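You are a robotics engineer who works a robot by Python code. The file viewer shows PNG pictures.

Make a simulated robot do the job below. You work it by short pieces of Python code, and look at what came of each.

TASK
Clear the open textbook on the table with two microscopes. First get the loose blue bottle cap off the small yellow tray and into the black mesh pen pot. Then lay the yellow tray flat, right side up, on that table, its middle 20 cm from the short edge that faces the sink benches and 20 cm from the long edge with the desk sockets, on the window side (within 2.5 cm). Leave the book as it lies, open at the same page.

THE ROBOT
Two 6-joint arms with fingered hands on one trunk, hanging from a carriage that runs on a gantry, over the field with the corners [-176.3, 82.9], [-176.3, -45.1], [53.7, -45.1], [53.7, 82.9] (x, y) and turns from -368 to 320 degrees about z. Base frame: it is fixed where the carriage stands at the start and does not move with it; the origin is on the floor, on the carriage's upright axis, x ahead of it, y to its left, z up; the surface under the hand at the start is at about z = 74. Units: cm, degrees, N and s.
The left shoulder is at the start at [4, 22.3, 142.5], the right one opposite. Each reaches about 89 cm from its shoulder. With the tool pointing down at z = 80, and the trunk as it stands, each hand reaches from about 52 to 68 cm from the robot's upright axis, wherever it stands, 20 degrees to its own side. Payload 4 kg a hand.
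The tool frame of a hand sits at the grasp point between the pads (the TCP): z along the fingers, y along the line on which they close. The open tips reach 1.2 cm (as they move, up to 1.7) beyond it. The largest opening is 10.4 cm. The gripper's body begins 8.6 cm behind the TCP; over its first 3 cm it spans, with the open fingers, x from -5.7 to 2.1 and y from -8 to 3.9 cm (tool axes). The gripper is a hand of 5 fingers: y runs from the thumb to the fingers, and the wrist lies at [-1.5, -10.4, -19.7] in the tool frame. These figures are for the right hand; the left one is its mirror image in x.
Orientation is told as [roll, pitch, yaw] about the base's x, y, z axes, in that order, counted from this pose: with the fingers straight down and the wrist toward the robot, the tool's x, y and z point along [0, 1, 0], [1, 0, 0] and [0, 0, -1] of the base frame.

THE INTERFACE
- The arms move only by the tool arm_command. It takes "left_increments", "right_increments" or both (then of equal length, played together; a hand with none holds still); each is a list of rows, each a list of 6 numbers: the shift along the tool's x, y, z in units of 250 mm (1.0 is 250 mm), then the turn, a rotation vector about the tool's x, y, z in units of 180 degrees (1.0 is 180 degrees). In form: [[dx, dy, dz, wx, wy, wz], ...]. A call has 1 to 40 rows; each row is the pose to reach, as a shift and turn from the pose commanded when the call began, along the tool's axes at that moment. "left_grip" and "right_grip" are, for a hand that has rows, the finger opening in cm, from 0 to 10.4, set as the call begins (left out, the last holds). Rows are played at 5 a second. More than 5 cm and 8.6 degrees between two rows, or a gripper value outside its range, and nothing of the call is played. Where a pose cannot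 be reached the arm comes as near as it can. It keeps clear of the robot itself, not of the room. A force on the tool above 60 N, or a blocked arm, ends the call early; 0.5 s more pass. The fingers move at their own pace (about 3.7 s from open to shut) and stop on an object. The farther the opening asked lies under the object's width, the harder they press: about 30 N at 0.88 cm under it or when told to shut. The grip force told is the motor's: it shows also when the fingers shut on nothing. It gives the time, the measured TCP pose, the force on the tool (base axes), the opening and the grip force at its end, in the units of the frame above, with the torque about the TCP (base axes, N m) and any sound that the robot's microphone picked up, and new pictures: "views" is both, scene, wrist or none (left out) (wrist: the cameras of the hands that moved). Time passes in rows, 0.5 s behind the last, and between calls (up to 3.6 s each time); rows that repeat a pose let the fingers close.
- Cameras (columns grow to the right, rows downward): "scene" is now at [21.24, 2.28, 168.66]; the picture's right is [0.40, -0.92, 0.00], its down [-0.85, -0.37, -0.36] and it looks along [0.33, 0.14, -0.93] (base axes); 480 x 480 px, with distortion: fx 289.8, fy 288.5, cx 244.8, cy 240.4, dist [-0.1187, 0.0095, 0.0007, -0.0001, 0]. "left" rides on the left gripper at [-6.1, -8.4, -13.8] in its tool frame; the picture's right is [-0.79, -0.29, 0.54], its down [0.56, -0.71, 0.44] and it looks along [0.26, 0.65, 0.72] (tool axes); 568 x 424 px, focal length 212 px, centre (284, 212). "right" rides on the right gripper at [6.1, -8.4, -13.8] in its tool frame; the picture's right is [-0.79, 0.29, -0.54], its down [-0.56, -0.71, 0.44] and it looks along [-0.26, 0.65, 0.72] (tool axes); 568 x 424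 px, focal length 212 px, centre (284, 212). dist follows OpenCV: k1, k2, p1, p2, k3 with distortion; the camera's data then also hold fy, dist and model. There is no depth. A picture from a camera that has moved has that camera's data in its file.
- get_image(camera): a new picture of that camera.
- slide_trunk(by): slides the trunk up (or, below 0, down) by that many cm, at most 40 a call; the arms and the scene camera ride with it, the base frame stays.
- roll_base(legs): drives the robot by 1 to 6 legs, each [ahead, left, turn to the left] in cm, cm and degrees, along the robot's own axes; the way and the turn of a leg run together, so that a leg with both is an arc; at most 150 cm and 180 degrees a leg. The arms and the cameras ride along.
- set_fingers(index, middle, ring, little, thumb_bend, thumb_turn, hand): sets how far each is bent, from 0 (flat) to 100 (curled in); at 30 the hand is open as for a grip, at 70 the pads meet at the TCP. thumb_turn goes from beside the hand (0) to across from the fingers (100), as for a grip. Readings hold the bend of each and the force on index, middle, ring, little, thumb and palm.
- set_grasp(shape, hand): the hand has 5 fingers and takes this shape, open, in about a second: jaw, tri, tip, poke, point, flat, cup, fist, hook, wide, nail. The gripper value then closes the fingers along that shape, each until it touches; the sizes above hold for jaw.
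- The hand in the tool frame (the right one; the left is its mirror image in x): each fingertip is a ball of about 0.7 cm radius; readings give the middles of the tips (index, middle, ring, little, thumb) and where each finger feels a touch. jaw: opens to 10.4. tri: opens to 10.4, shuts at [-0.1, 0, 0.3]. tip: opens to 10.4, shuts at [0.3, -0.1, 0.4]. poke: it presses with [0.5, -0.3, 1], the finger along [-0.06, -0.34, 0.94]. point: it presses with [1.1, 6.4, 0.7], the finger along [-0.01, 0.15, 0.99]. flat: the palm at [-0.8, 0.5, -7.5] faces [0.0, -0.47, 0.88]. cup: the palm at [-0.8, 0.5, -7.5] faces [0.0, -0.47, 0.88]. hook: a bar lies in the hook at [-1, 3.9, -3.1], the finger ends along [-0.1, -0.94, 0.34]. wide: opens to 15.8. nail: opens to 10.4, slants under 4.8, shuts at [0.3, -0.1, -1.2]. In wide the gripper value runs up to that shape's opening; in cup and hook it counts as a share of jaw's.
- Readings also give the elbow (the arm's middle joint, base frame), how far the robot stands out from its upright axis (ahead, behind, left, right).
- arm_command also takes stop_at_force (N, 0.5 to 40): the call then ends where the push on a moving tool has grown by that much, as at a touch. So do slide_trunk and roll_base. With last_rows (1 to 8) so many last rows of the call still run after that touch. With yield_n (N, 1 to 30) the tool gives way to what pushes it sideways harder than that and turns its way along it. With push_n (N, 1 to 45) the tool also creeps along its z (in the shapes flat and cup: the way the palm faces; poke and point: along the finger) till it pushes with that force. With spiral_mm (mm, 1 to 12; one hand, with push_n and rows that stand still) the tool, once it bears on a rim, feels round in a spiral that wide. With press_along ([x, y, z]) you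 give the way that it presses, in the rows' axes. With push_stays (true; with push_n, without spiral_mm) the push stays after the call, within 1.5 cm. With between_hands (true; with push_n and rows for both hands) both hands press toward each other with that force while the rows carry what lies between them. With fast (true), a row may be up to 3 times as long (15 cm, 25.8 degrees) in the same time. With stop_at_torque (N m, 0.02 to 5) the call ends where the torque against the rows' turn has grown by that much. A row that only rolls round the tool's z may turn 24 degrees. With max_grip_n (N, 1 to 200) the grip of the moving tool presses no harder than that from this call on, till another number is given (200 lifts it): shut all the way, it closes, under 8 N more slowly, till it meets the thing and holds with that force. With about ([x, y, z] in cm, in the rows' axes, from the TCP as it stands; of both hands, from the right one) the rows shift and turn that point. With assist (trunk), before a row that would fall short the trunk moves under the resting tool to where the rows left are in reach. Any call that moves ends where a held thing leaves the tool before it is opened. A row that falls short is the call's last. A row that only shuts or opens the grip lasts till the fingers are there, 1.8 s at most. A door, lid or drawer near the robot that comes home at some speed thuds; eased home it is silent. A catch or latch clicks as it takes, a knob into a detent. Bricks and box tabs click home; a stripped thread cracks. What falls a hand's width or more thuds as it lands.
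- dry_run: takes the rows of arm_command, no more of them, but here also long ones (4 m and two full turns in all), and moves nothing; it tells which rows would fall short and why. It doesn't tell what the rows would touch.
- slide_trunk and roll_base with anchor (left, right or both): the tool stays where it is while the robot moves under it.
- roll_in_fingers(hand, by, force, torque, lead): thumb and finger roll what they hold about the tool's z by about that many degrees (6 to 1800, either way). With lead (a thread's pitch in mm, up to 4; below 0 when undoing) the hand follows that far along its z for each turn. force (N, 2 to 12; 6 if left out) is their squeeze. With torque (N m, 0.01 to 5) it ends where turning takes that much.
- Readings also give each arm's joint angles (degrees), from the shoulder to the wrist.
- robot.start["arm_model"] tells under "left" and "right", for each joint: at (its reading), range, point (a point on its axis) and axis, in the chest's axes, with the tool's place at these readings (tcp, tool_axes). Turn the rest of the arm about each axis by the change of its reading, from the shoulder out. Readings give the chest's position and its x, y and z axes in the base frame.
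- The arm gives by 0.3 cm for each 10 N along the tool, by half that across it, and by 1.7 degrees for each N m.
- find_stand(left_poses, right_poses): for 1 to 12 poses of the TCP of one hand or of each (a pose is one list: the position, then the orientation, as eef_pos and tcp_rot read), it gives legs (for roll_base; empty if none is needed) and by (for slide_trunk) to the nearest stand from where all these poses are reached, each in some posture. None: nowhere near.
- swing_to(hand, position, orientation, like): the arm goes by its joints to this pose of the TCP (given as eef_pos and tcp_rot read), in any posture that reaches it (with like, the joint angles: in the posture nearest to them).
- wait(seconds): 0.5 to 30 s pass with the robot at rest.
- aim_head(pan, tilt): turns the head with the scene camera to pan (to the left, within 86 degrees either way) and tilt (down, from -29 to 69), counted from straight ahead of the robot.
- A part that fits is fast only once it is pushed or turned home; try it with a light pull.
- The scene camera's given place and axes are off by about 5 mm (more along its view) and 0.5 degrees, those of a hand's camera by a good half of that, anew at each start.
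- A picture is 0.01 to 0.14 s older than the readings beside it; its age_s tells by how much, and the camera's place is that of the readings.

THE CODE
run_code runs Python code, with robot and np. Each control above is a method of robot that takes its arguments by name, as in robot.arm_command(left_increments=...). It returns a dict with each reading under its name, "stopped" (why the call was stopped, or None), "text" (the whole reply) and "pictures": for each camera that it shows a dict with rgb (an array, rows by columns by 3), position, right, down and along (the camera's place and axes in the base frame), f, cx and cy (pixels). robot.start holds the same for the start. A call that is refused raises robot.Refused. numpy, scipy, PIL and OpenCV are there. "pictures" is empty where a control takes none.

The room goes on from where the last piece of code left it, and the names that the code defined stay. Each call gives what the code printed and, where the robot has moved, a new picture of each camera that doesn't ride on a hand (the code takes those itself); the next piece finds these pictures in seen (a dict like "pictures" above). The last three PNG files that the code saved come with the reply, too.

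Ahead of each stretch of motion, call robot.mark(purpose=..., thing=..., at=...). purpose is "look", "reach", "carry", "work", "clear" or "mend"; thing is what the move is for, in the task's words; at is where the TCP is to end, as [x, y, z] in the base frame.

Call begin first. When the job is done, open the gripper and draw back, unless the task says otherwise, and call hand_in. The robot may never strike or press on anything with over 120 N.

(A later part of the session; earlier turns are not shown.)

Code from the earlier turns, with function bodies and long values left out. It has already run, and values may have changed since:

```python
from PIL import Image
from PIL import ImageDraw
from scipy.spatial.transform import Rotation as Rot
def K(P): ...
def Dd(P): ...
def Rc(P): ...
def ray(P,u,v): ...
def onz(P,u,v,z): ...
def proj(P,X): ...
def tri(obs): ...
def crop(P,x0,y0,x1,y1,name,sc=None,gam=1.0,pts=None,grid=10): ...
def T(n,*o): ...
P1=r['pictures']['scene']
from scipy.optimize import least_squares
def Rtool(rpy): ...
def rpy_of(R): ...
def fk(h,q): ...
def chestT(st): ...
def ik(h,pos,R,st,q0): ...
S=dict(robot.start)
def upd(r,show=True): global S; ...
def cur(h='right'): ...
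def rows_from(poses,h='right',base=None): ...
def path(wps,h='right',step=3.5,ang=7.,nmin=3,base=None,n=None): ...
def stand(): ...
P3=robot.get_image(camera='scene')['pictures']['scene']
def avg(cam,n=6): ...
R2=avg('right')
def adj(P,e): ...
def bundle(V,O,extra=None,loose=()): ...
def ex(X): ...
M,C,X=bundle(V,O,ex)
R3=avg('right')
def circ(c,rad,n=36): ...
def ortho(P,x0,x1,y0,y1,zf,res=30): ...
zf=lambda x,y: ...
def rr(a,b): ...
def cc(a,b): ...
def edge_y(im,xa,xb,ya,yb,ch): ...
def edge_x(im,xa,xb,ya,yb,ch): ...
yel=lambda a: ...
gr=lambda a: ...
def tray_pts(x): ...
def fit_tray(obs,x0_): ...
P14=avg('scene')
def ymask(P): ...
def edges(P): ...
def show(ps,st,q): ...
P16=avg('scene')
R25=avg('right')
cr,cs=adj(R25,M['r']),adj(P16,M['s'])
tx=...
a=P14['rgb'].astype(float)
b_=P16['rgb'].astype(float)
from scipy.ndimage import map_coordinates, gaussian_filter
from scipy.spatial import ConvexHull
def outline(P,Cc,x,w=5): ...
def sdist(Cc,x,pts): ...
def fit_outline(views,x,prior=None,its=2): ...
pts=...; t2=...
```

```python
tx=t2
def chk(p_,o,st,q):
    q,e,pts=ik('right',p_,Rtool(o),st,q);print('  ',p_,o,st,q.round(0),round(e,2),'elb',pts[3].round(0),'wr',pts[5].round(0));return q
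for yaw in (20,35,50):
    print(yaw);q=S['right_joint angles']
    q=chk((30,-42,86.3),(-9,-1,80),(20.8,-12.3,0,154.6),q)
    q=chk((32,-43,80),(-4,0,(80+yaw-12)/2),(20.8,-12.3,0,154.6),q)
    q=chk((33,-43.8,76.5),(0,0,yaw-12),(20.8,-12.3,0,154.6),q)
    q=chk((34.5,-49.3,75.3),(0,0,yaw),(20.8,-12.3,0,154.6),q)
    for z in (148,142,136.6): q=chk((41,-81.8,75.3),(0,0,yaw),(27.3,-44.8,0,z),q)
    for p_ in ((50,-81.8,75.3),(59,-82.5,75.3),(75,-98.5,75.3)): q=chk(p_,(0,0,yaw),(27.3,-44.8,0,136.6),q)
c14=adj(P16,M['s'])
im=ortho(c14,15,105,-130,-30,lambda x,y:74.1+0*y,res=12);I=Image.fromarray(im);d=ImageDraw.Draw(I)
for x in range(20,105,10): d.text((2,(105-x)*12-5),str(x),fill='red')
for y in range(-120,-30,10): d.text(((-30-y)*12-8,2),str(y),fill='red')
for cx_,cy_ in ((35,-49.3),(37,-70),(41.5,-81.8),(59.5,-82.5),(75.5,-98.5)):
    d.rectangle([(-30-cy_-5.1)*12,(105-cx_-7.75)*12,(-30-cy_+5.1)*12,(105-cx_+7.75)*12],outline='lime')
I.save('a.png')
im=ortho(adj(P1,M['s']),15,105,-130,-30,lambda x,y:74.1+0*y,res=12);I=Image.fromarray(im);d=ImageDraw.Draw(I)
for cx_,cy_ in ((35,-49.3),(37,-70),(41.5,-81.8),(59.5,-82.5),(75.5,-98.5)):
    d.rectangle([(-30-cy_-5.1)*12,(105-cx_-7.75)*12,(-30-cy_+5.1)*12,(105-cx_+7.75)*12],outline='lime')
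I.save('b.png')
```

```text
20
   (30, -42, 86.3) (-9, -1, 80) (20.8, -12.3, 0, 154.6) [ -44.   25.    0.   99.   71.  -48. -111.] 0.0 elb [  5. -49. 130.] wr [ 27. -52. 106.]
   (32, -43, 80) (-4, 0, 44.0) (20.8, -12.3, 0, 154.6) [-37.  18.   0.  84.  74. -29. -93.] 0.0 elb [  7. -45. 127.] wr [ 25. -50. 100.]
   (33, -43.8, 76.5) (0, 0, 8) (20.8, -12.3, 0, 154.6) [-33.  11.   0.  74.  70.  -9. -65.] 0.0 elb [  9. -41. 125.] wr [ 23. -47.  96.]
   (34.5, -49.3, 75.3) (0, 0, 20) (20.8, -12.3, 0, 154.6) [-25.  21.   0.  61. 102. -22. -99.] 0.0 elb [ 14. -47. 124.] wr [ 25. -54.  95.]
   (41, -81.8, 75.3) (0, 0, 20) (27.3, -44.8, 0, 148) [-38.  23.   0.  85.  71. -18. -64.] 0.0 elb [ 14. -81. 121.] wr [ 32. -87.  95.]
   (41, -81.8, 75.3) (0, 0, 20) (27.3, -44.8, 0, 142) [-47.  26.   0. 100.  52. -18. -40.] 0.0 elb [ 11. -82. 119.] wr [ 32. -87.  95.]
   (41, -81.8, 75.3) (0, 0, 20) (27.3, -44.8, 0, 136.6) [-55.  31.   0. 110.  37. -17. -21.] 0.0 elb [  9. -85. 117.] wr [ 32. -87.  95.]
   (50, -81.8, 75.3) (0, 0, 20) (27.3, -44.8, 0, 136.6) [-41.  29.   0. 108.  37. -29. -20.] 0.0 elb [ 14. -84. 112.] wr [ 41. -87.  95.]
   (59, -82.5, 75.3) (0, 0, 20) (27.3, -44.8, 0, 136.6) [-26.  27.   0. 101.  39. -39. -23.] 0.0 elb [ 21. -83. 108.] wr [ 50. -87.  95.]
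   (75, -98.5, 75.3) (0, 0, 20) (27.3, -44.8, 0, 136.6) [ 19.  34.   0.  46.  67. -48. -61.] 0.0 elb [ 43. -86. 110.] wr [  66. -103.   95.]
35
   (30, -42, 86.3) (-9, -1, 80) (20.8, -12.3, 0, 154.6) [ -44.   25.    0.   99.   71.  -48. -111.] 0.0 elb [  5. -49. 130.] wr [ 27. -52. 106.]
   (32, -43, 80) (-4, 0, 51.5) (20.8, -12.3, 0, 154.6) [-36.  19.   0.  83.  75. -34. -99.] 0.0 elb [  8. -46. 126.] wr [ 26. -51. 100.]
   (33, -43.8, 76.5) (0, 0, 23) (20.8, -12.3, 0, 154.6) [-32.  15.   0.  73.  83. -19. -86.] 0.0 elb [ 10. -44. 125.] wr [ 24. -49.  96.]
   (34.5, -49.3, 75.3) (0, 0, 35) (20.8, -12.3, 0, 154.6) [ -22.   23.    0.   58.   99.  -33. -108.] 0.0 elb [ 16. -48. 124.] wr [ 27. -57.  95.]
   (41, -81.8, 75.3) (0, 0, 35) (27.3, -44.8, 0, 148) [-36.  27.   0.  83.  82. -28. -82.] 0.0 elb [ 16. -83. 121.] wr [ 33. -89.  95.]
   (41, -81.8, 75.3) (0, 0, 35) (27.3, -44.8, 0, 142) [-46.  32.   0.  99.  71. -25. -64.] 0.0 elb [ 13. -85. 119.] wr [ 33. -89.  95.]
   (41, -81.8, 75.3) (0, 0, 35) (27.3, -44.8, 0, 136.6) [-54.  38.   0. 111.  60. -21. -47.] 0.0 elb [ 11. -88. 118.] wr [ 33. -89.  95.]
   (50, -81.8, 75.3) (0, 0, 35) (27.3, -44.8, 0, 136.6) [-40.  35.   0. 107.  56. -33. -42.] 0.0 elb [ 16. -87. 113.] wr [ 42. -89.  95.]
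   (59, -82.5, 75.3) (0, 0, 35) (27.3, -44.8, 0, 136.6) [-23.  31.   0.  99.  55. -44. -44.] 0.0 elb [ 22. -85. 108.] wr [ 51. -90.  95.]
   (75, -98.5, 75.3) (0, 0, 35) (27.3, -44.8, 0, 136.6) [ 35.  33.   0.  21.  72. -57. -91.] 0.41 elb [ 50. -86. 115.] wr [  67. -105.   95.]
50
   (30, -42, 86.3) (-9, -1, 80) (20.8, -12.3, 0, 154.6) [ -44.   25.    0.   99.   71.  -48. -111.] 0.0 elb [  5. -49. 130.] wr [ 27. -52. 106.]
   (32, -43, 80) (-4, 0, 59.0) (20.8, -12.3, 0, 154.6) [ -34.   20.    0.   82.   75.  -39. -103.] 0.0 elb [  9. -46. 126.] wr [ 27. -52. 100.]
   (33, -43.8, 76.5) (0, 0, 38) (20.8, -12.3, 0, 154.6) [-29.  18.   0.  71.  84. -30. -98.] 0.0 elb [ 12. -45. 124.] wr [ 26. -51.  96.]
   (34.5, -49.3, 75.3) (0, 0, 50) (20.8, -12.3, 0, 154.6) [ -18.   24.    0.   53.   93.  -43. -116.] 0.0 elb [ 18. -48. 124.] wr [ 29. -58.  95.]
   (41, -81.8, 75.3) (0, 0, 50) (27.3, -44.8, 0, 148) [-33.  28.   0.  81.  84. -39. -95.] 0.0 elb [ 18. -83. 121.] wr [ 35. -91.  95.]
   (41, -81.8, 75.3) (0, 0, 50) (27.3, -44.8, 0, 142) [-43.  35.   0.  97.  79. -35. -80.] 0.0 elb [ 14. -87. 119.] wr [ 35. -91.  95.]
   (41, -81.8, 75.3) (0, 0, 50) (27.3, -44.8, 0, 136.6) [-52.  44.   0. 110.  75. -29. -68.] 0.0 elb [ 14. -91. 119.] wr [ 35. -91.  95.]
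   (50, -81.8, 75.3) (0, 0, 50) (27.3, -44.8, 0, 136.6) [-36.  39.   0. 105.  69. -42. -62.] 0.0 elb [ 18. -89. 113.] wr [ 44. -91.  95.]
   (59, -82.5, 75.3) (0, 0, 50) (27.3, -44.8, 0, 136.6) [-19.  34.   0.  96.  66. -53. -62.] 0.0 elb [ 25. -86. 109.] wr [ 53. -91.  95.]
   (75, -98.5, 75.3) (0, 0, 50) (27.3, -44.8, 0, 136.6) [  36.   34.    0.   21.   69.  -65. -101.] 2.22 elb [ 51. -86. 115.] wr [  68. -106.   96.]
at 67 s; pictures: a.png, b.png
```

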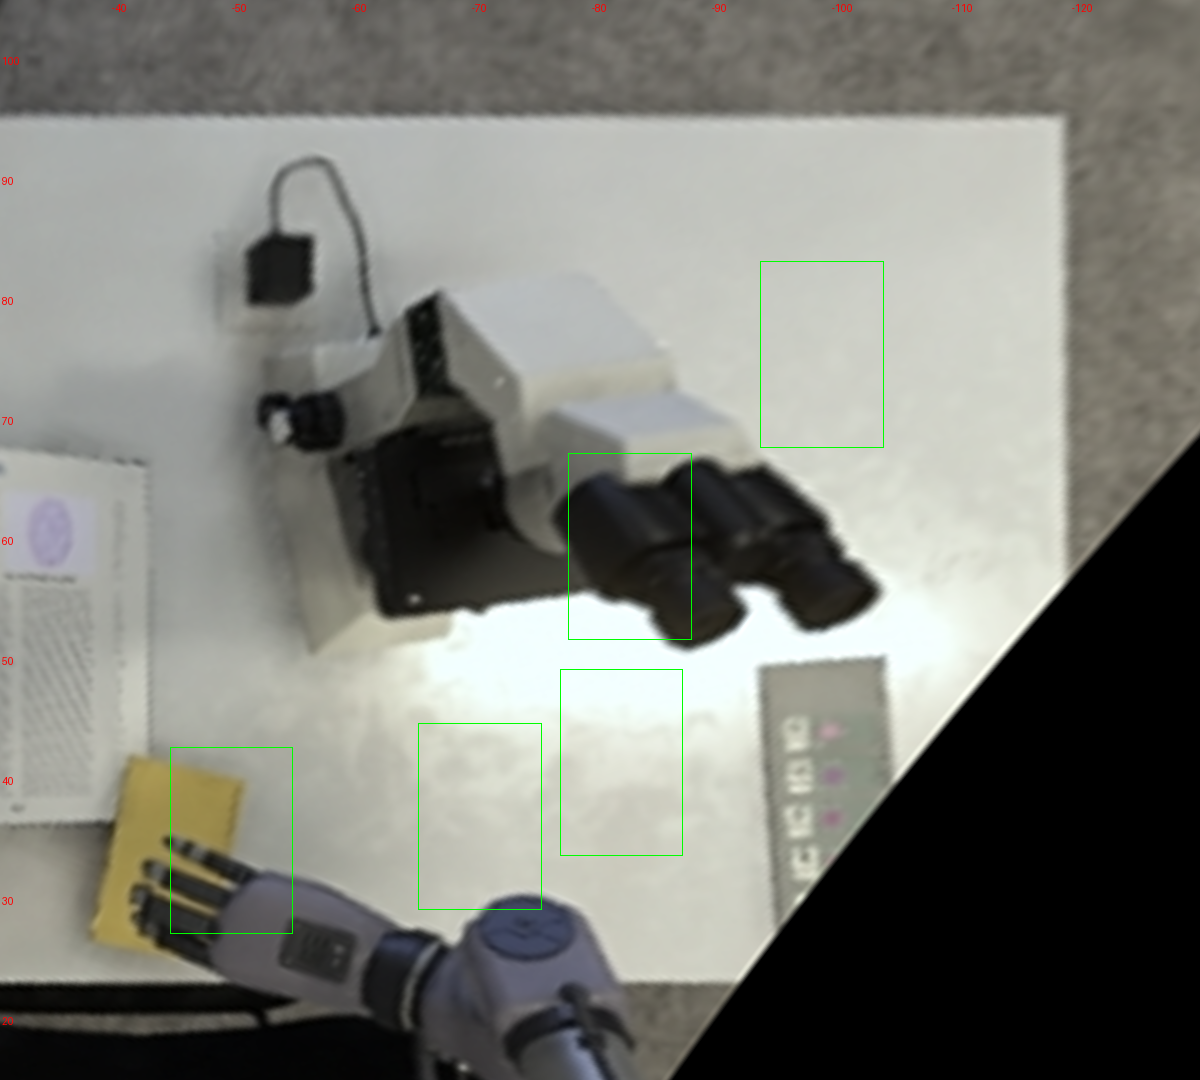

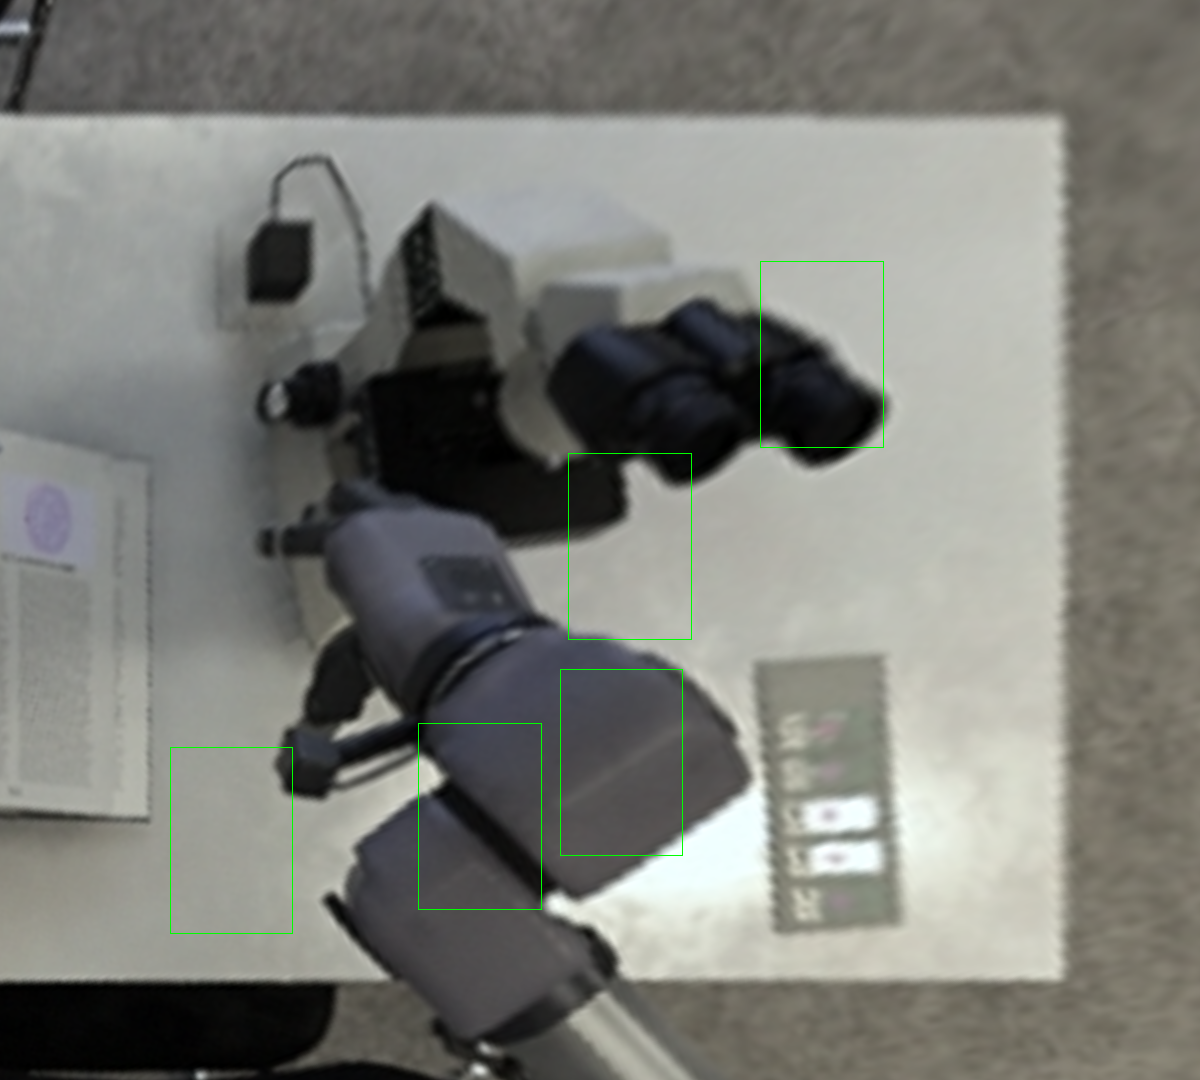

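```python
robot.mark(purpose='mend',thing='yellow tray (slipped from the fingers: put the fingertips on its floor)',at=[32.8,-43.8,76.0])
r=upd(robot.roll_base(legs=[[0,-14.5,0]],anchor='right'))
Rt=Rot.from_euler('xyz',[7,0,tx[5]],degrees=True).as_matrix()
Rh=Rt@Rtool((0,0,25));ph=tx[:3]+[0,0,.1]+Rt@[-.8,0,2.0];print(ph,rpy_of(Rh))
ps=path([(ph+[-.2,0,2.2],rpy_of(Rh)+[0,0,3]),(ph,rpy_of(Rh))],step=2.5,ang=7)
d=robot.dry_run(right_increments=rows_from(ps));print(d['text']);assert 'every row' in d['text']
r=upd(robot.arm_command(right_increments=rows_from(ps),right_grip=7.5))
p,R=cur();print(((p+np.array(r['right_fingertips'])@R.T)-tx[:3])@Rot.from_euler('xyz',tx[3:],degrees=True).as_matrix())
R26=avg('right');P17=avg('scene')
crop(R26,0,0,568,424,'a.png',sc=2,grid=40,gam=.7,pts=proj(adj(R26,M['r']),list(tray_pts(tx).values())))
t2,_=fit_outline([(R26,adj(R26,M['r']),8),(P17,adj(P17,M['s']),3)],tx,its=3)
```

```text
stopped None
time 70.3
right_eef_pos [30.04, -42.09, 86.32]
right_tcp_rot [-9.3, -1.4, 79.7]
right_force [0.0, -0.2, 0.3]
right_wrist_torque [0.01, -0.04, 0.01]
right_width 8.91
right_finger_force 0.1
right_finger forces [0.1, 0.0, 0.1, 0.0, 0.0, 0.0]
right_fingertips [[0.97, 5.22, 0.39], [-1.03, 5.2, 0.4], [-3.0, 5.2, 0.03], [-5.21, 4.82, -1.53], [-0.01, -5.23, 0.35]]
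right_joint angles [-43.4, 25.5, 0.0, 98.8, 73.1, -47.3, -111.3]
right_elbow [5.46, -49.06, 129.68]
robot x, y, heading [20.52, -11.92, -0.1]
chest position [20.78, -11.94, 154.52]
[ 32.73 -43.83  76.71] [ 6.35 -2.95 12.87]
every row is in reach
right fingertips at the last pose, as now bent (base frame): [[37.7, -41.7, 76.7], [38.1, -43.6, 76.5], [38.5, -45.6, 76.6], [38.6, -48.1, 77.9], [27.7, -45.0, 76.2]]
stopped None
time 73.1
right_eef_pos [32.75, -43.85, 76.73]
right_tcp_rot [6.5, -2.9, 12.8]
right_force [-0.8, -0.2, -0.3]
right_wrist_torque [0.02, 0.01, -0.01]
right_width 7.67
right_finger_force 0.2
right_finger forces [0.1, 0.1, 0.0, 0.1, 0.0, 0.0]
right_fingertips [[1.01, 4.46, 0.41], [-1.04, 4.47, 0.38], [-2.98, 4.53, 0.04], [-5.26, 4.35, -1.24], [-0.02, -4.4, 0.33]]
right_joint angles [-31.3, 18.7, 0.0, 69.6, 105.0, -19.8, -93.7]
right_elbow [9.81, -45.1, 124.81]
robot x, y, heading [20.52, -11.93, -0.1]
chest position [20.78, -11.96, 154.52]
* right joints allow a turn about the tool's z of [10.0, -140.0]
[[ 2.82  2.84  1.69]
 [ 3.69  0.98  1.77]
 [ 4.56 -0.74  2.15]
 [ 5.35 -2.86  3.48]
 [-4.78 -1.84  1.77]]
tray [ 33.55 -43.75  74.59   7.33   1.05 -11.81  -0.09  -0.36] rms 0.1206214866507936 [56, 40] cost 13.023283004016504
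at 73 s; pictures: scene, a.png
```

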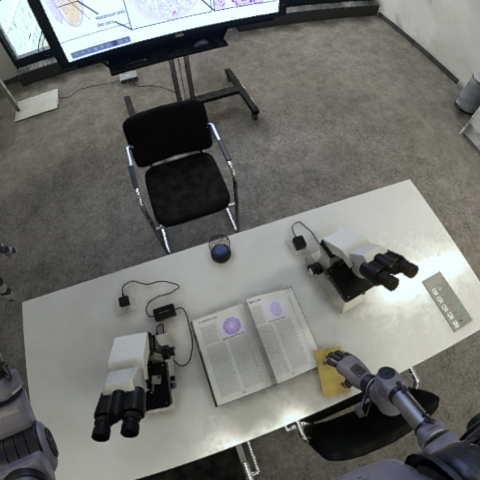

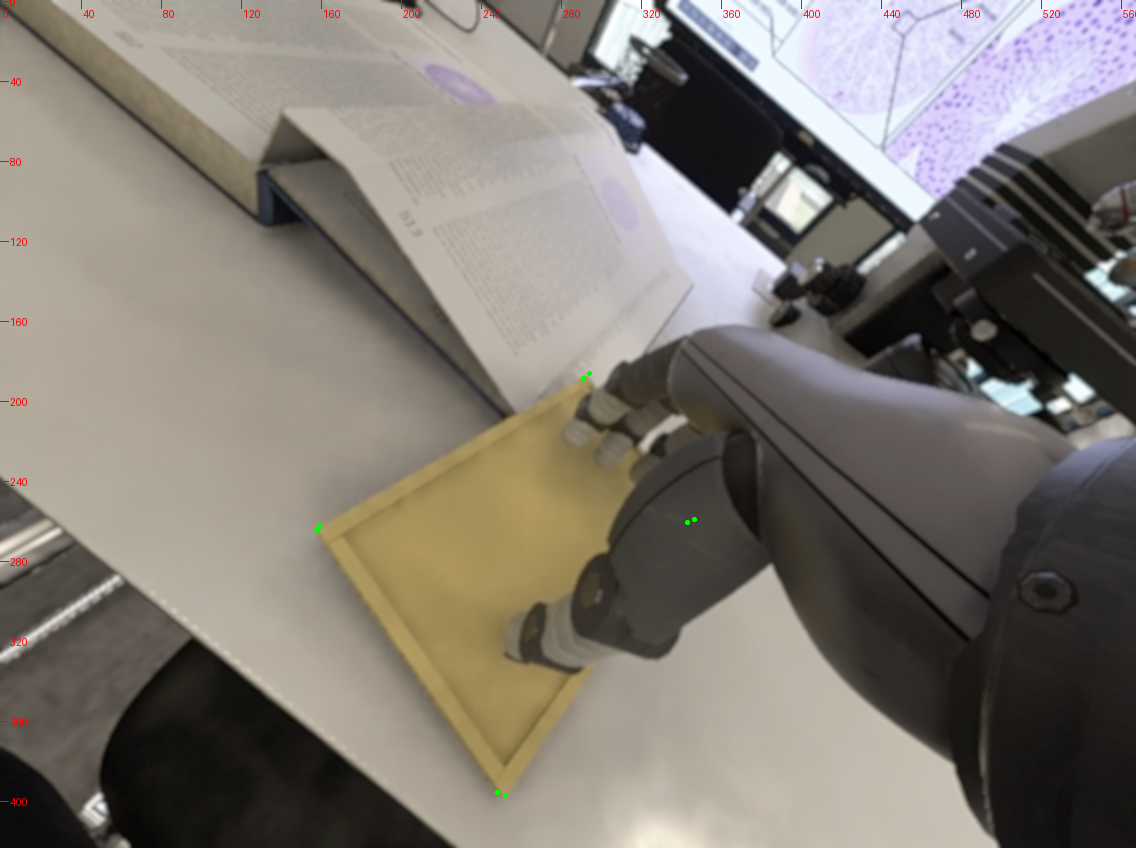

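```python
robot.mark(purpose='carry',thing='yellow tray (slid flat on the table)',at=[74.7,-99.6,75.3])
p,R=cur();ps=[]
for k in (.45,.8,.9,.9): ps.append((p+Rt@[0,-k,0],R))
p1=ps[-1][0];n=12
for i in range(1,n+1):
    s=i/n;s=3*s*s-2*s**3;dy=5.2*s;f=min(1,dy/3.8)
    Ri=Rot.from_euler('xyz',[7*(1-f),0,tx[5]*(1-s*s)],degrees=True).as_matrix()@Rtool((0,0,25))
    ps.append((p1+[1.2*s**3,-dy,-.62*f],Ri))
ps+=[ps[-1]]*2
d=robot.dry_run(right_increments=rows_from([(a-[0,0,1],b_) for a,b_ in ps]));print(d['text']);assert 'every row' in d['text']
r=upd(robot.arm_command(right_increments=rows_from(ps),push_n=3,push_stays=True))
p,R=cur();print(p+np.array(r['right_fingertips'])@R.T)
R27=avg('right');P18=avg('scene')
crop(R27,0,0,568,424,'a.png',sc=2,grid=40,gam=.7)
```

```text
every row is in reach
right fingertips at the last pose, as now bent (base frame): [[37.4, -47.2, 74.6], [38.3, -48.9, 74.6], [39.2, -50.8, 75.0], [40.0, -52.8, 76.3], [29.7, -51.8, 74.7]]
stopped None
time 76.9
right_eef_pos [33.99, -49.91, 75.77]
right_tcp_rot [-0.2, -0.1, 24.9]
right_force [0.3, -0.1, 3.1]
right_wrist_torque [0.08, -0.09, 0.01]
right_width 7.79
right_finger_force 0.0
right_finger forces [2.9, 0.0, 0.0, 0.1, 0.0, 0.0]
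right_fingertips [[1.0, 4.51, 0.42], [-0.95, 4.4, 0.44], [-2.98, 4.53, 0.04], [-5.26, 4.35, -1.24], [0.02, -4.6, 0.27]]
right_joint angles [-25.5, 23.3, 0.0, 61.4, 102.9, -26.0, -102.6]
right_elbow [13.69, -47.8, 124.55]
robot x, y, heading [20.52, -11.93, -0.1]
chest position [20.78, -11.96, 154.52]
* left_mean force [-0.48, 0.09, 0.09]
* right_mean force [-0.36, 0.26, 3.5]
* right_still pressing with 3
* right_touch [[1.43, 4.79, 1.16], None, None, None, None]
* right joints allow a turn about the tool's z of [20.0, -130.0]
[[ 37.66 -47.11  75.35]
 [ 38.38 -48.92  75.34]
 [ 39.35 -50.71  75.75]
 [ 40.15 -52.85  77.04]
 [ 29.81 -51.83  75.49]]
at 77 s; pictures: scene, a.png
```

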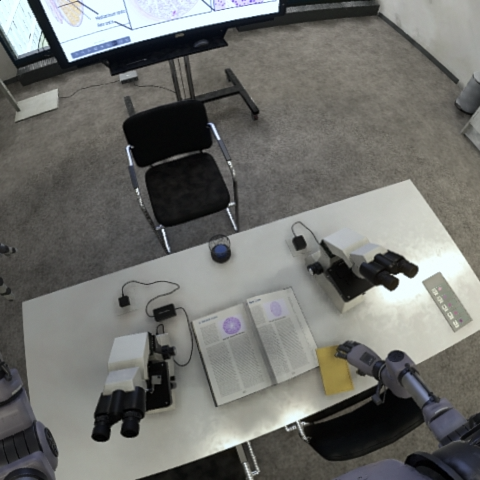

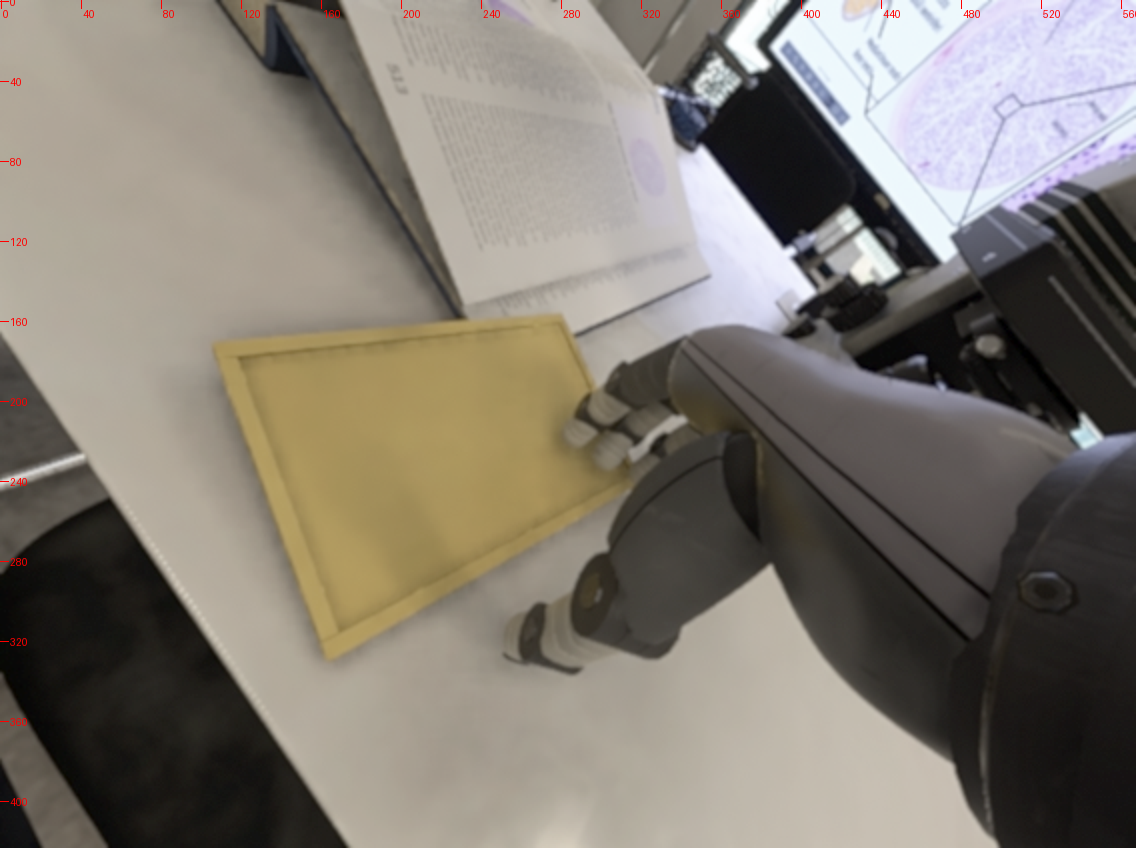

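```python
cr=adj(R27,M['r'])
t2=fit_tray([(cr,'NL',(107,170.5)),(cr,'FL',(281,156)),(cr,'NRb',(164.5,330))],tx)
tx,_=fit_outline([(R27,cr,8),(P18,adj(P18,M['s']),3)],t2,its=3)
print({k:v for k,v in tray_pts(tx).items() if k.endswith('b')})
Rt=Rot.from_euler('xyz',[tx[3]-1.7,0,tx[5]],degrees=True).as_matrix()
Rh=Rt@Rtool((3,0,90))
Rz=Rot.from_euler('z',tx[5],degrees=True).as_matrix()
ph=np.r_[tx[:2],0]+Rz@[-2.4,-.1,0];ph[2]=74.0+.78-(Rh@[0,-5.8,.15])[2]
closed=np.array([[1.07,5.75,.36],[-1,5.8,.38],[-3.1,5.8,.03],[-5.4,5.3,-1.7],[0,-5.8,.15]])
opn=np.array([[1.17,6.48,-0.12],[-0.99,6.58,0.03],[-3.19,6.53,-0.32],[-5.61,6.13,-2.16],[-0.05,-6.57,-0.23]])
print(ph,rpy_of(Rh));print(ph+opn@Rh.T)
print((ph+closed@Rh.T-tx[:3])@Rot.from_euler('xyz',tx[3:],degrees=True).as_matrix())
```

```text
tray [ 33.91 -44.89  74.08  10.46   1.76  -9.93] res [ 0. -0. -0. -0.  0.  0.]
tray [ 33.85 -44.87  74.33   5.58   0.9  -10.89   0.1   -0.77] rms 0.1458391075613473 [85, 49] cost 18.890999815878786
{'NLb': array([ 27.21, -38.4 ,  74.95]), 'NRb': array([ 25.27, -48.42,  73.96]), 'FLb': array([ 42.43, -41.33,  74.71]), 'FRb': array([ 40.49, -51.35,  73.72])}
[ 31.47 -44.52  75.32] [ 3.   -3.88 79.11]
[[ 31.55 -37.96  75.94]
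 [ 33.68 -38.25  75.68]
 [ 35.85 -38.74  75.91]
 [ 38.22 -39.72  77.59]
 [ 30.29 -50.98  75.1 ]]
[[-3.5   5.73  0.46]
 [-1.44  5.78  0.37]
 [ 0.68  5.79  0.64]
 [ 3.04  5.34  2.3 ]
 [-2.41 -5.81  0.98]]
at 77 s; pictures: none, as the robot has not moved
```

```python
ori=np.array([3,-3.4,79.1]);ph[2]=75.22
robot.mark(purpose='mend',thing='yellow tray (fingertips skidded: take it by its long sides)',at=list(ph.round(1)))
p,R=cur()
ps=path([(p+[-.2,.4,1.6],(0,0,28)),(ph+[0,0,2.2],ori)],step=2.,ang=7)
d=robot.dry_run(right_increments=rows_from(ps+[(ph-[0,0,.5],Rtool(ori))]));print(d['text']);assert 'every row' in d['text']
r=upd(robot.arm_command(right_increments=rows_from(ps),right_grip=11.7))
R28=avg('right');P19=avg('scene')
tx,_=fit_outline([(R28,adj(R28,M['r']),8),(P19,adj(P19,M['s']),3)],tx,its=3)
def intray():
    p,R=cur();return (p+np.array(S['right_fingertips'])@R.T-tx[:3])@Rot.from_euler('xyz',tx[3:],degrees=True).as_matrix()
v=intray();print(v)
crop(R28,0,0,568,424,'a.png',sc=2,grid=40,gam=.7,pts=proj(adj(R28,M['r']),list(tray_pts(tx).values())))
assert v[:3,1].min()>6.2 and v[4,1]<-6.05
r=upd(robot.arm_command(right_increments=rows_from(path([(ph,ori)],step=.9)),stop_at_force=2.5))
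print(intray())
R29=avg('right')
crop(R29,160,150,480,424,'b.png',sc=4,grid=20,gam=.7,pts=proj(adj(R29,M['r']),list(tray_pts(tx).values())))
```

```text
every row is in reach
right fingertips at the last pose, as now bent (base frame): [[31.2, -39.9, 74.6], [33.1, -40.3, 74.5], [35.1, -40.6, 74.7], [37.3, -41.2, 75.9], [30.4, -49.0, 74.1]]
stopped None
time 79.6
right_eef_pos [31.39, -44.46, 77.38]
right_tcp_rot [3.4, -3.3, 79.0]
right_force [0.4, 0.5, 0.6]
right_wrist_torque [-0.03, -0.01, -0.01]
right_width 11.38
right_finger_force 0.1
right_finger forces [0.1, 0.1, 0.0, 0.0, 0.0, 0.1]
right_fingertips [[1.02, 6.33, 0.1], [-0.93, 6.57, -0.03], [-3.21, 6.52, -0.36], [-5.65, 6.22, -2.32], [0.09, -6.59, -0.23]]
right_joint angles [-19.4, 21.1, 0.0, 62.1, 75.8, -61.4, -121.5]
right_elbow [16.91, -46.77, 123.11]
robot x, y, heading [20.52, -11.93, -0.1]
chest position [20.78, -11.96, 154.52]
* right joints allow a turn about the tool's z of [70.0, -80.0]
tray [ 33.82 -44.68  74.4    5.07   0.14 -11.21  -0.34  -0.52] rms 0.1251745618720861 [83, 42] cost 12.088266616367163
[[-3.48  6.33  2.75]
 [-1.53  6.58  2.76]
 [ 0.77  6.55  2.96]
 [ 3.32  6.31  4.79]
 [-2.49 -6.57  3.43]]
stopped None
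time 81.1
right_eef_pos [31.28, -44.61, 75.17]
right_tcp_rot [3.0, -3.2, 79.0]
right_force [-1.0, 0.3, -1.3]
right_wrist_torque [0.0, 0.02, -0.04]
right_width 11.38
right_finger_force 0.0
right_finger forces [0.0, 0.0, 0.0, 0.0, 0.0, 0.0]
right_fingertips [[1.11, 6.42, 0.08], [-0.93, 6.57, -0.03], [-3.21, 6.52, -0.36], [-5.58, 6.05, -2.23], [0.09, -6.59, -0.23]]
right_joint angles [-13.6, 19.9, 0.0, 50.5, 77.3, -60.5, -128.9]
right_elbow [19.67, -46.0, 122.62]
robot x, y, heading [20.52, -11.93, -0.1]
chest position [20.77, -11.96, 154.52]
* right joints allow a turn about the tool's z of [80.0, -70.0]
[[-3.64  6.06  0.57]
 [-1.6   6.22  0.57]
 [ 0.69  6.18  0.79]
 [ 3.15  5.78  2.55]
 [-2.56 -6.93  1.25]]
at 81 s; pictures: scene, a.png, b.png
```

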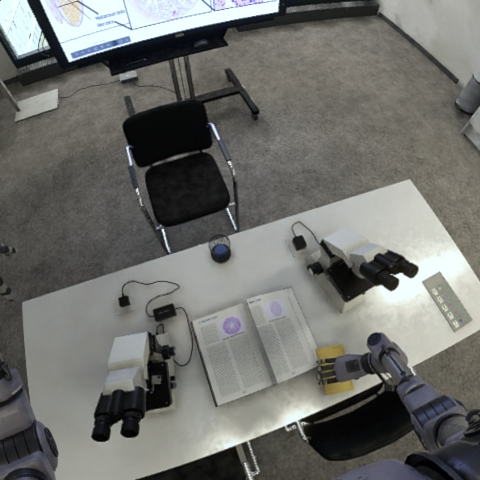

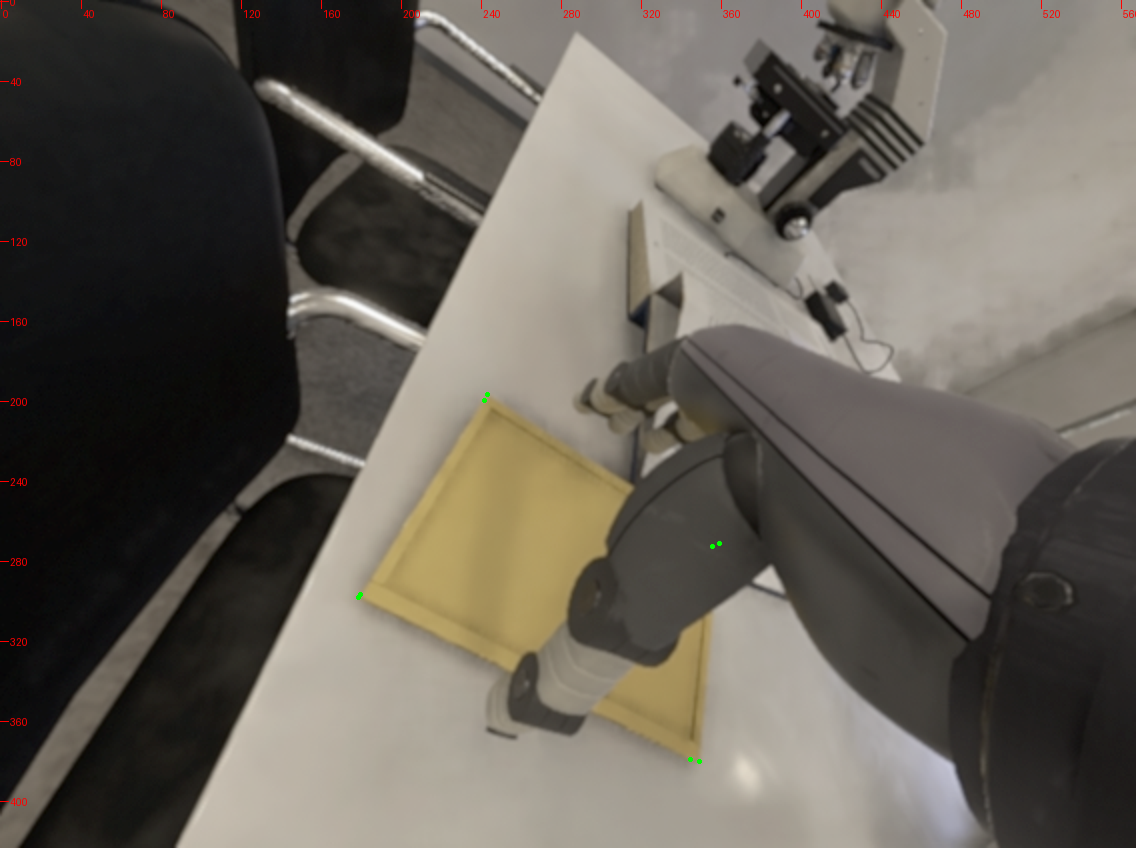

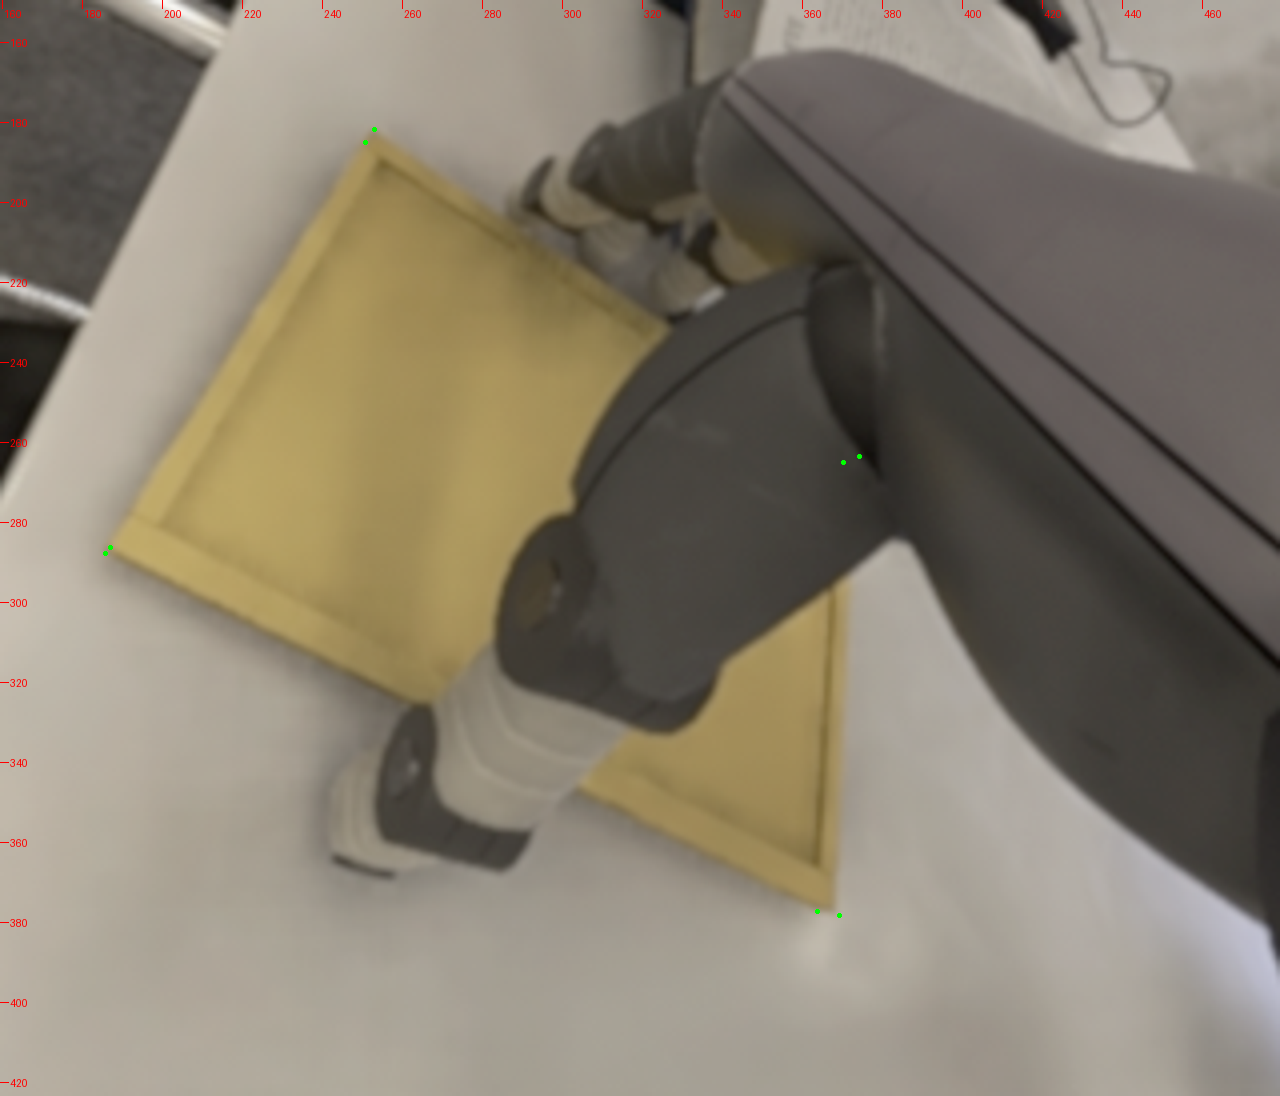

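```python
r=upd(robot.arm_command(right_increments=[[0,.3/25,0.02/25,0,0,0]]*7,right_grip=8.5,max_grip_n=4))
print(intray())
R30=avg('right')
crop(R30,160,150,480,424,'b.png',sc=4,grid=20,gam=.7,pts=proj(adj(R30,M['r']),list(tray_pts(tx).values())))
```

```text
stopped None
time 82.5
right_eef_pos [31.47, -44.18, 75.26]
right_tcp_rot [2.9, -3.0, 79.1]
right_force [-0.6, 0.3, 2.2]
right_wrist_torque [-0.13, 0.05, -0.03]
right_width 9.61
right_finger_force 4.3
right_finger forces [3.0, 0.0, 0.7, 0.0, 4.2, 0.0]
right_fingertips [[0.98, 5.4, 0.38], [-1.06, 5.76, 0.39], [-3.12, 5.46, 0.03], [-5.29, 4.8, -1.55], [0.01, -6.15, 0.07]]
right_joint angles [-14.2, 19.5, 0.0, 51.9, 76.5, -60.2, -127.8]
right_elbow [19.46, -45.99, 122.32]
robot x, y, heading [20.52, -11.93, -0.1]
chest position [20.78, -11.96, 154.52]
* left_mean force [-0.15, -0.06, -0.1]
* right_mean force [0.05, 0.38, 1.61]
* right_touch [[0.99, 4.81, 0.25], None, [-3.04, 4.8, -0.01], None, [0.02, -5.66, 0.35]]
* right joints allow a turn about the tool's z of [80.0, -70.0]
[[-3.43  5.49  0.32]
 [-1.4   5.86  0.2 ]
 [ 0.68  5.58  0.47]
 [ 2.93  4.99  1.97]
 [-2.39 -6.04  1.  ]]
at 83 s; pictures: scene, b.png
```

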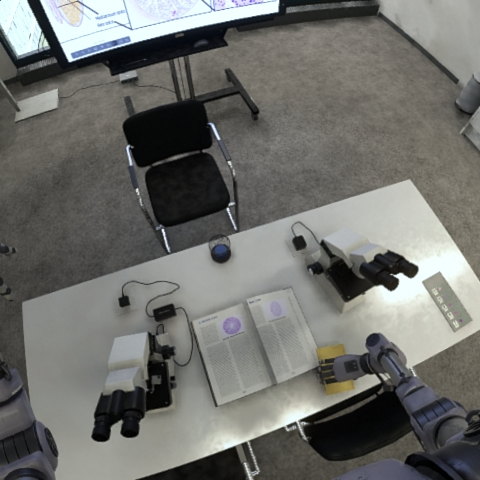

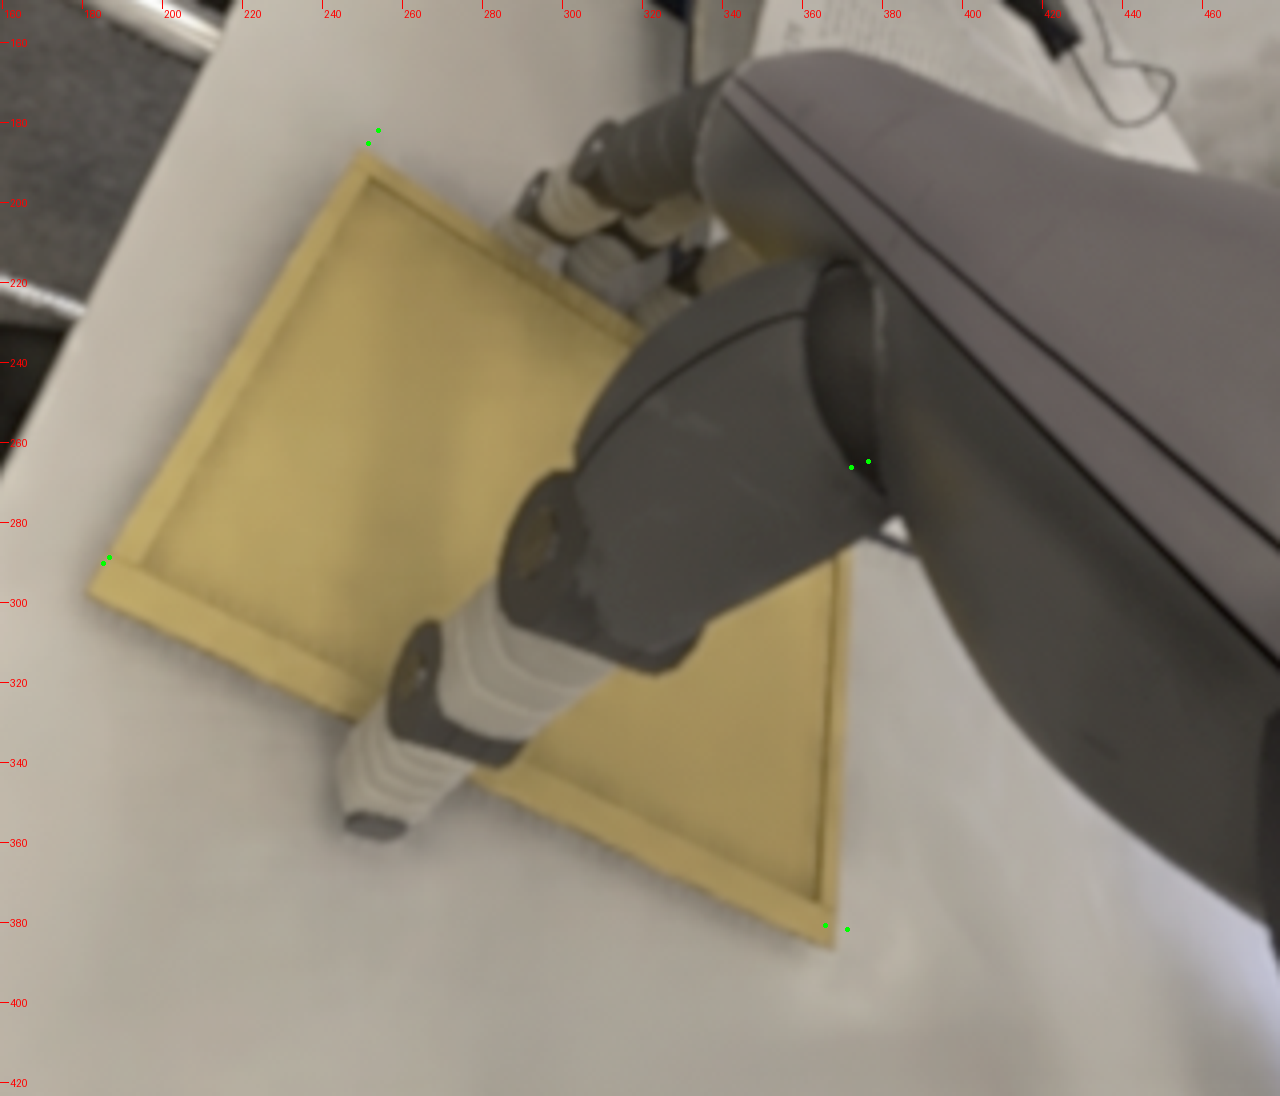

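```python
robot.mark(purpose='carry',thing='yellow tray (guided flat along the table)',at=[75.8,-96.4,75.1])
p,R=cur();ori=rpy_of(R)
ps=path([(p+[.3,-2.5,-.1],ori+[0,.5,0])],step=.8);ps+=[ps[-1]]*2
d=robot.dry_run(right_increments=rows_from([(a-[0,0,.3],b_) for a,b_ in ps]));print(d['text']);assert 'every row' in d['text']
r=upd(robot.arm_command(right_increments=rows_from(ps),push_n=3,push_stays=True))
p,R=cur();print(p+np.array(r['right_fingertips'])@R.T)
R31=avg('right')
crop(R31,160,150,480,424,'b.png',sc=4,grid=20,gam=.7,pts=[(250,186),(180.5,298),(368,387)])
```

```text
every row is in reach
right fingertips at the last pose, as now bent (base frame): [[31.8, -41.2, 74.7], [33.8, -41.2, 74.6], [35.8, -42.0, 74.9], [37.9, -43.1, 76.3], [30.6, -52.7, 74.4]]
stopped None
time 84.3
right_eef_pos [31.6, -46.7, 75.03]
right_tcp_rot [2.9, -2.9, 79.0]
right_force [-0.6, 1.4, 3.0]
right_wrist_torque [-0.21, 0.05, -0.08]
right_width 9.62
right_finger_force 4.0
right_finger forces [3.4, 0.0, 0.9, 0.0, 5.3, 0.0]
right_fingertips [[1.09, 5.37, 0.4], [-1.06, 5.76, 0.39], [-3.17, 5.58, -0.04], [-5.29, 4.8, -1.55], [0.01, -6.01, 0.13]]
right_joint angles [-10.3, 21.4, 0.0, 44.5, 79.2, -61.6, -132.5]
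right_elbow [22.09, -46.85, 122.66]
robot x, y, heading [20.52, -11.93, -0.1]
chest position [20.78, -11.95, 154.52]
* left_mean force [-0.09, 0.09, -0.01]
* right_mean force [-0.54, 1.2, 3.82]
* right_still pressing with 3
* right_touch [[1.12, 4.9, 0.18], None, [-3.08, 4.86, -0.04], None, [0.03, -5.55, 0.37]]
* right joints allow a turn about the tool's z of [80.0, -70.0]
[[ 31.54 -41.21  74.96]
 [ 33.72 -41.23  74.88]
 [ 35.77 -41.83  75.19]
 [ 37.77 -43.08  76.55]
 [ 30.44 -52.58  74.6 ]]
at 84 s; pictures: scene, b.png
```

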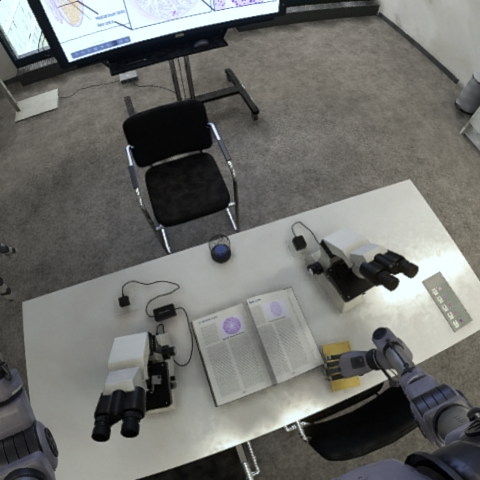

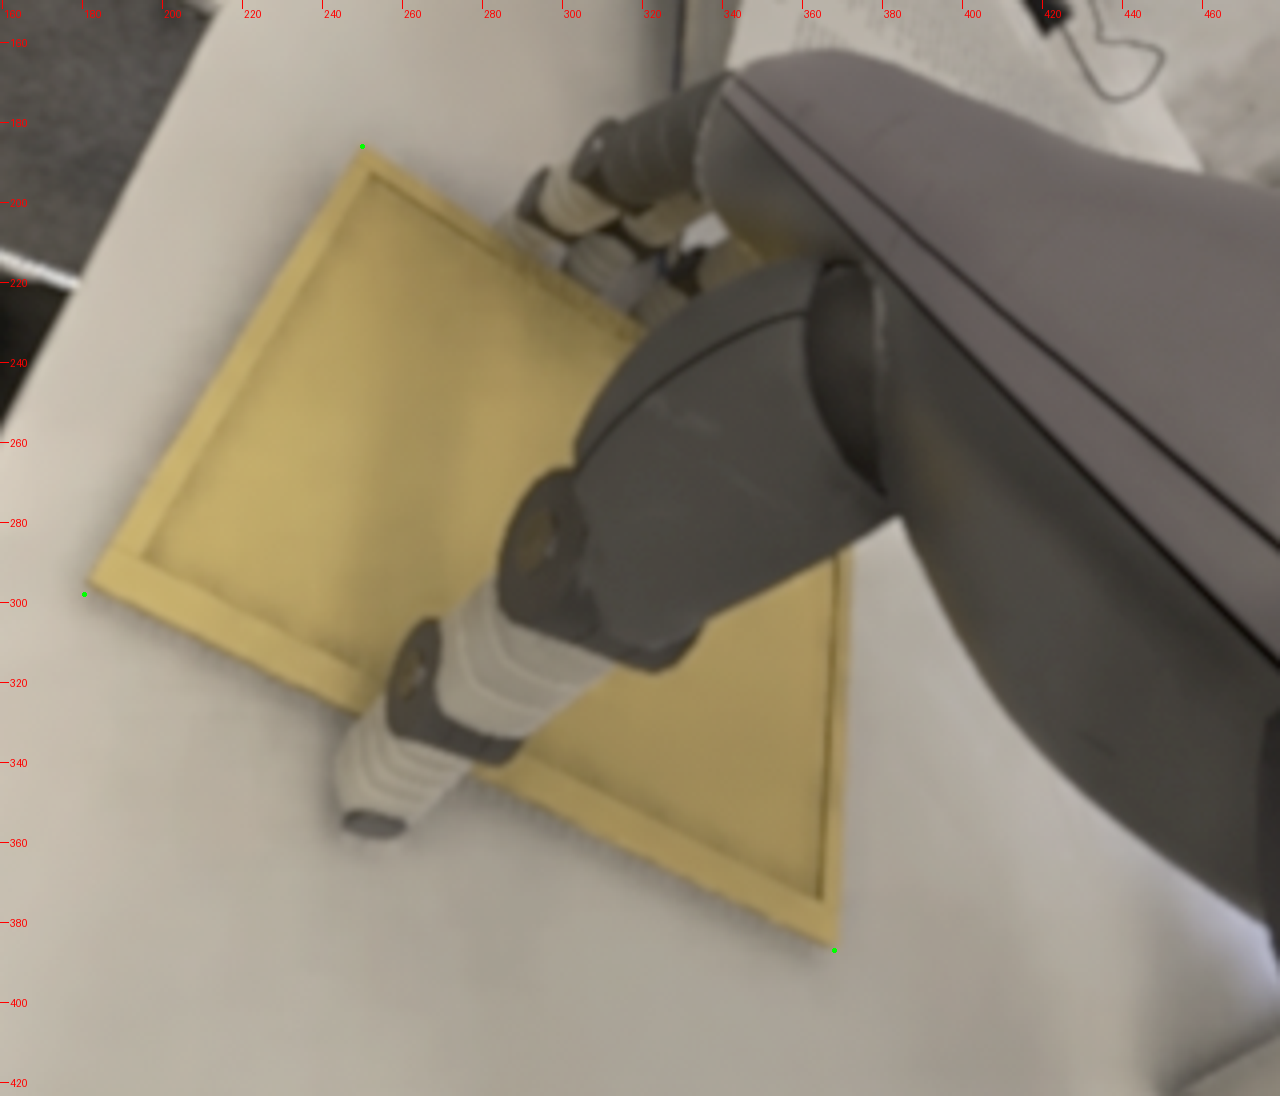

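```python
r=upd(robot.roll_base(legs=[[1.5,-23,0],[5.5,-9.8,0]]))
R32=avg('right')
crop(R32,0,0,568,424,'a.png',sc=2,grid=40,gam=.7,pts=[(250,186),(180.5,295),(368,385)])
r=upd(robot.aim_head(pan=-50,tilt=66),False)
P20=avg('scene')
crop(P20,0,0,480,480,'b.png',sc=3,grid=40,gam=.8,pts=proj(adj(P20,M['s']),list(X.values())))
print(r['left_elbow'],r['left_eef_pos'],r['stands out'])
```

```text
stopped None
time 87.0
right_eef_pos [38.63, -79.67, 75.14]
right_tcp_rot [2.7, -2.9, 79.5]
right_force [1.2, 0.7, 2.4]
right_wrist_torque [-0.1, 0.02, 0.03]
right_width 11.65
right_finger_force 3.8
right_finger forces [3.0, 0.0, 1.1, 0.0, 4.1, 0.0]
right_fingertips [[1.09, 5.37, 0.4], [-1.06, 5.76, 0.39], [-3.17, 5.58, -0.04], [-5.29, 4.8, -1.55], [-0.08, -6.12, 0.17]]
right_joint angles [-10.5, 21.5, 0.0, 45.0, 79.0, -61.6, -132.6]
right_elbow [28.61, -79.52, 122.77]
robot x, y, heading [27.75, -44.59, -0.2]
chest position [27.47, -44.8, 154.48]
* right_touch [[1.15, 4.86, 0.18], None, [-3.09, 4.95, 0.02], None, [-0.12, -5.53, 0.39]]
[48.14, -7.65, 128.08] [87.0, -2.46, 121.56] [66.8, 9.4, 48.7, 52.3]
at 88 s; pictures: scene, a.png, b.png
```

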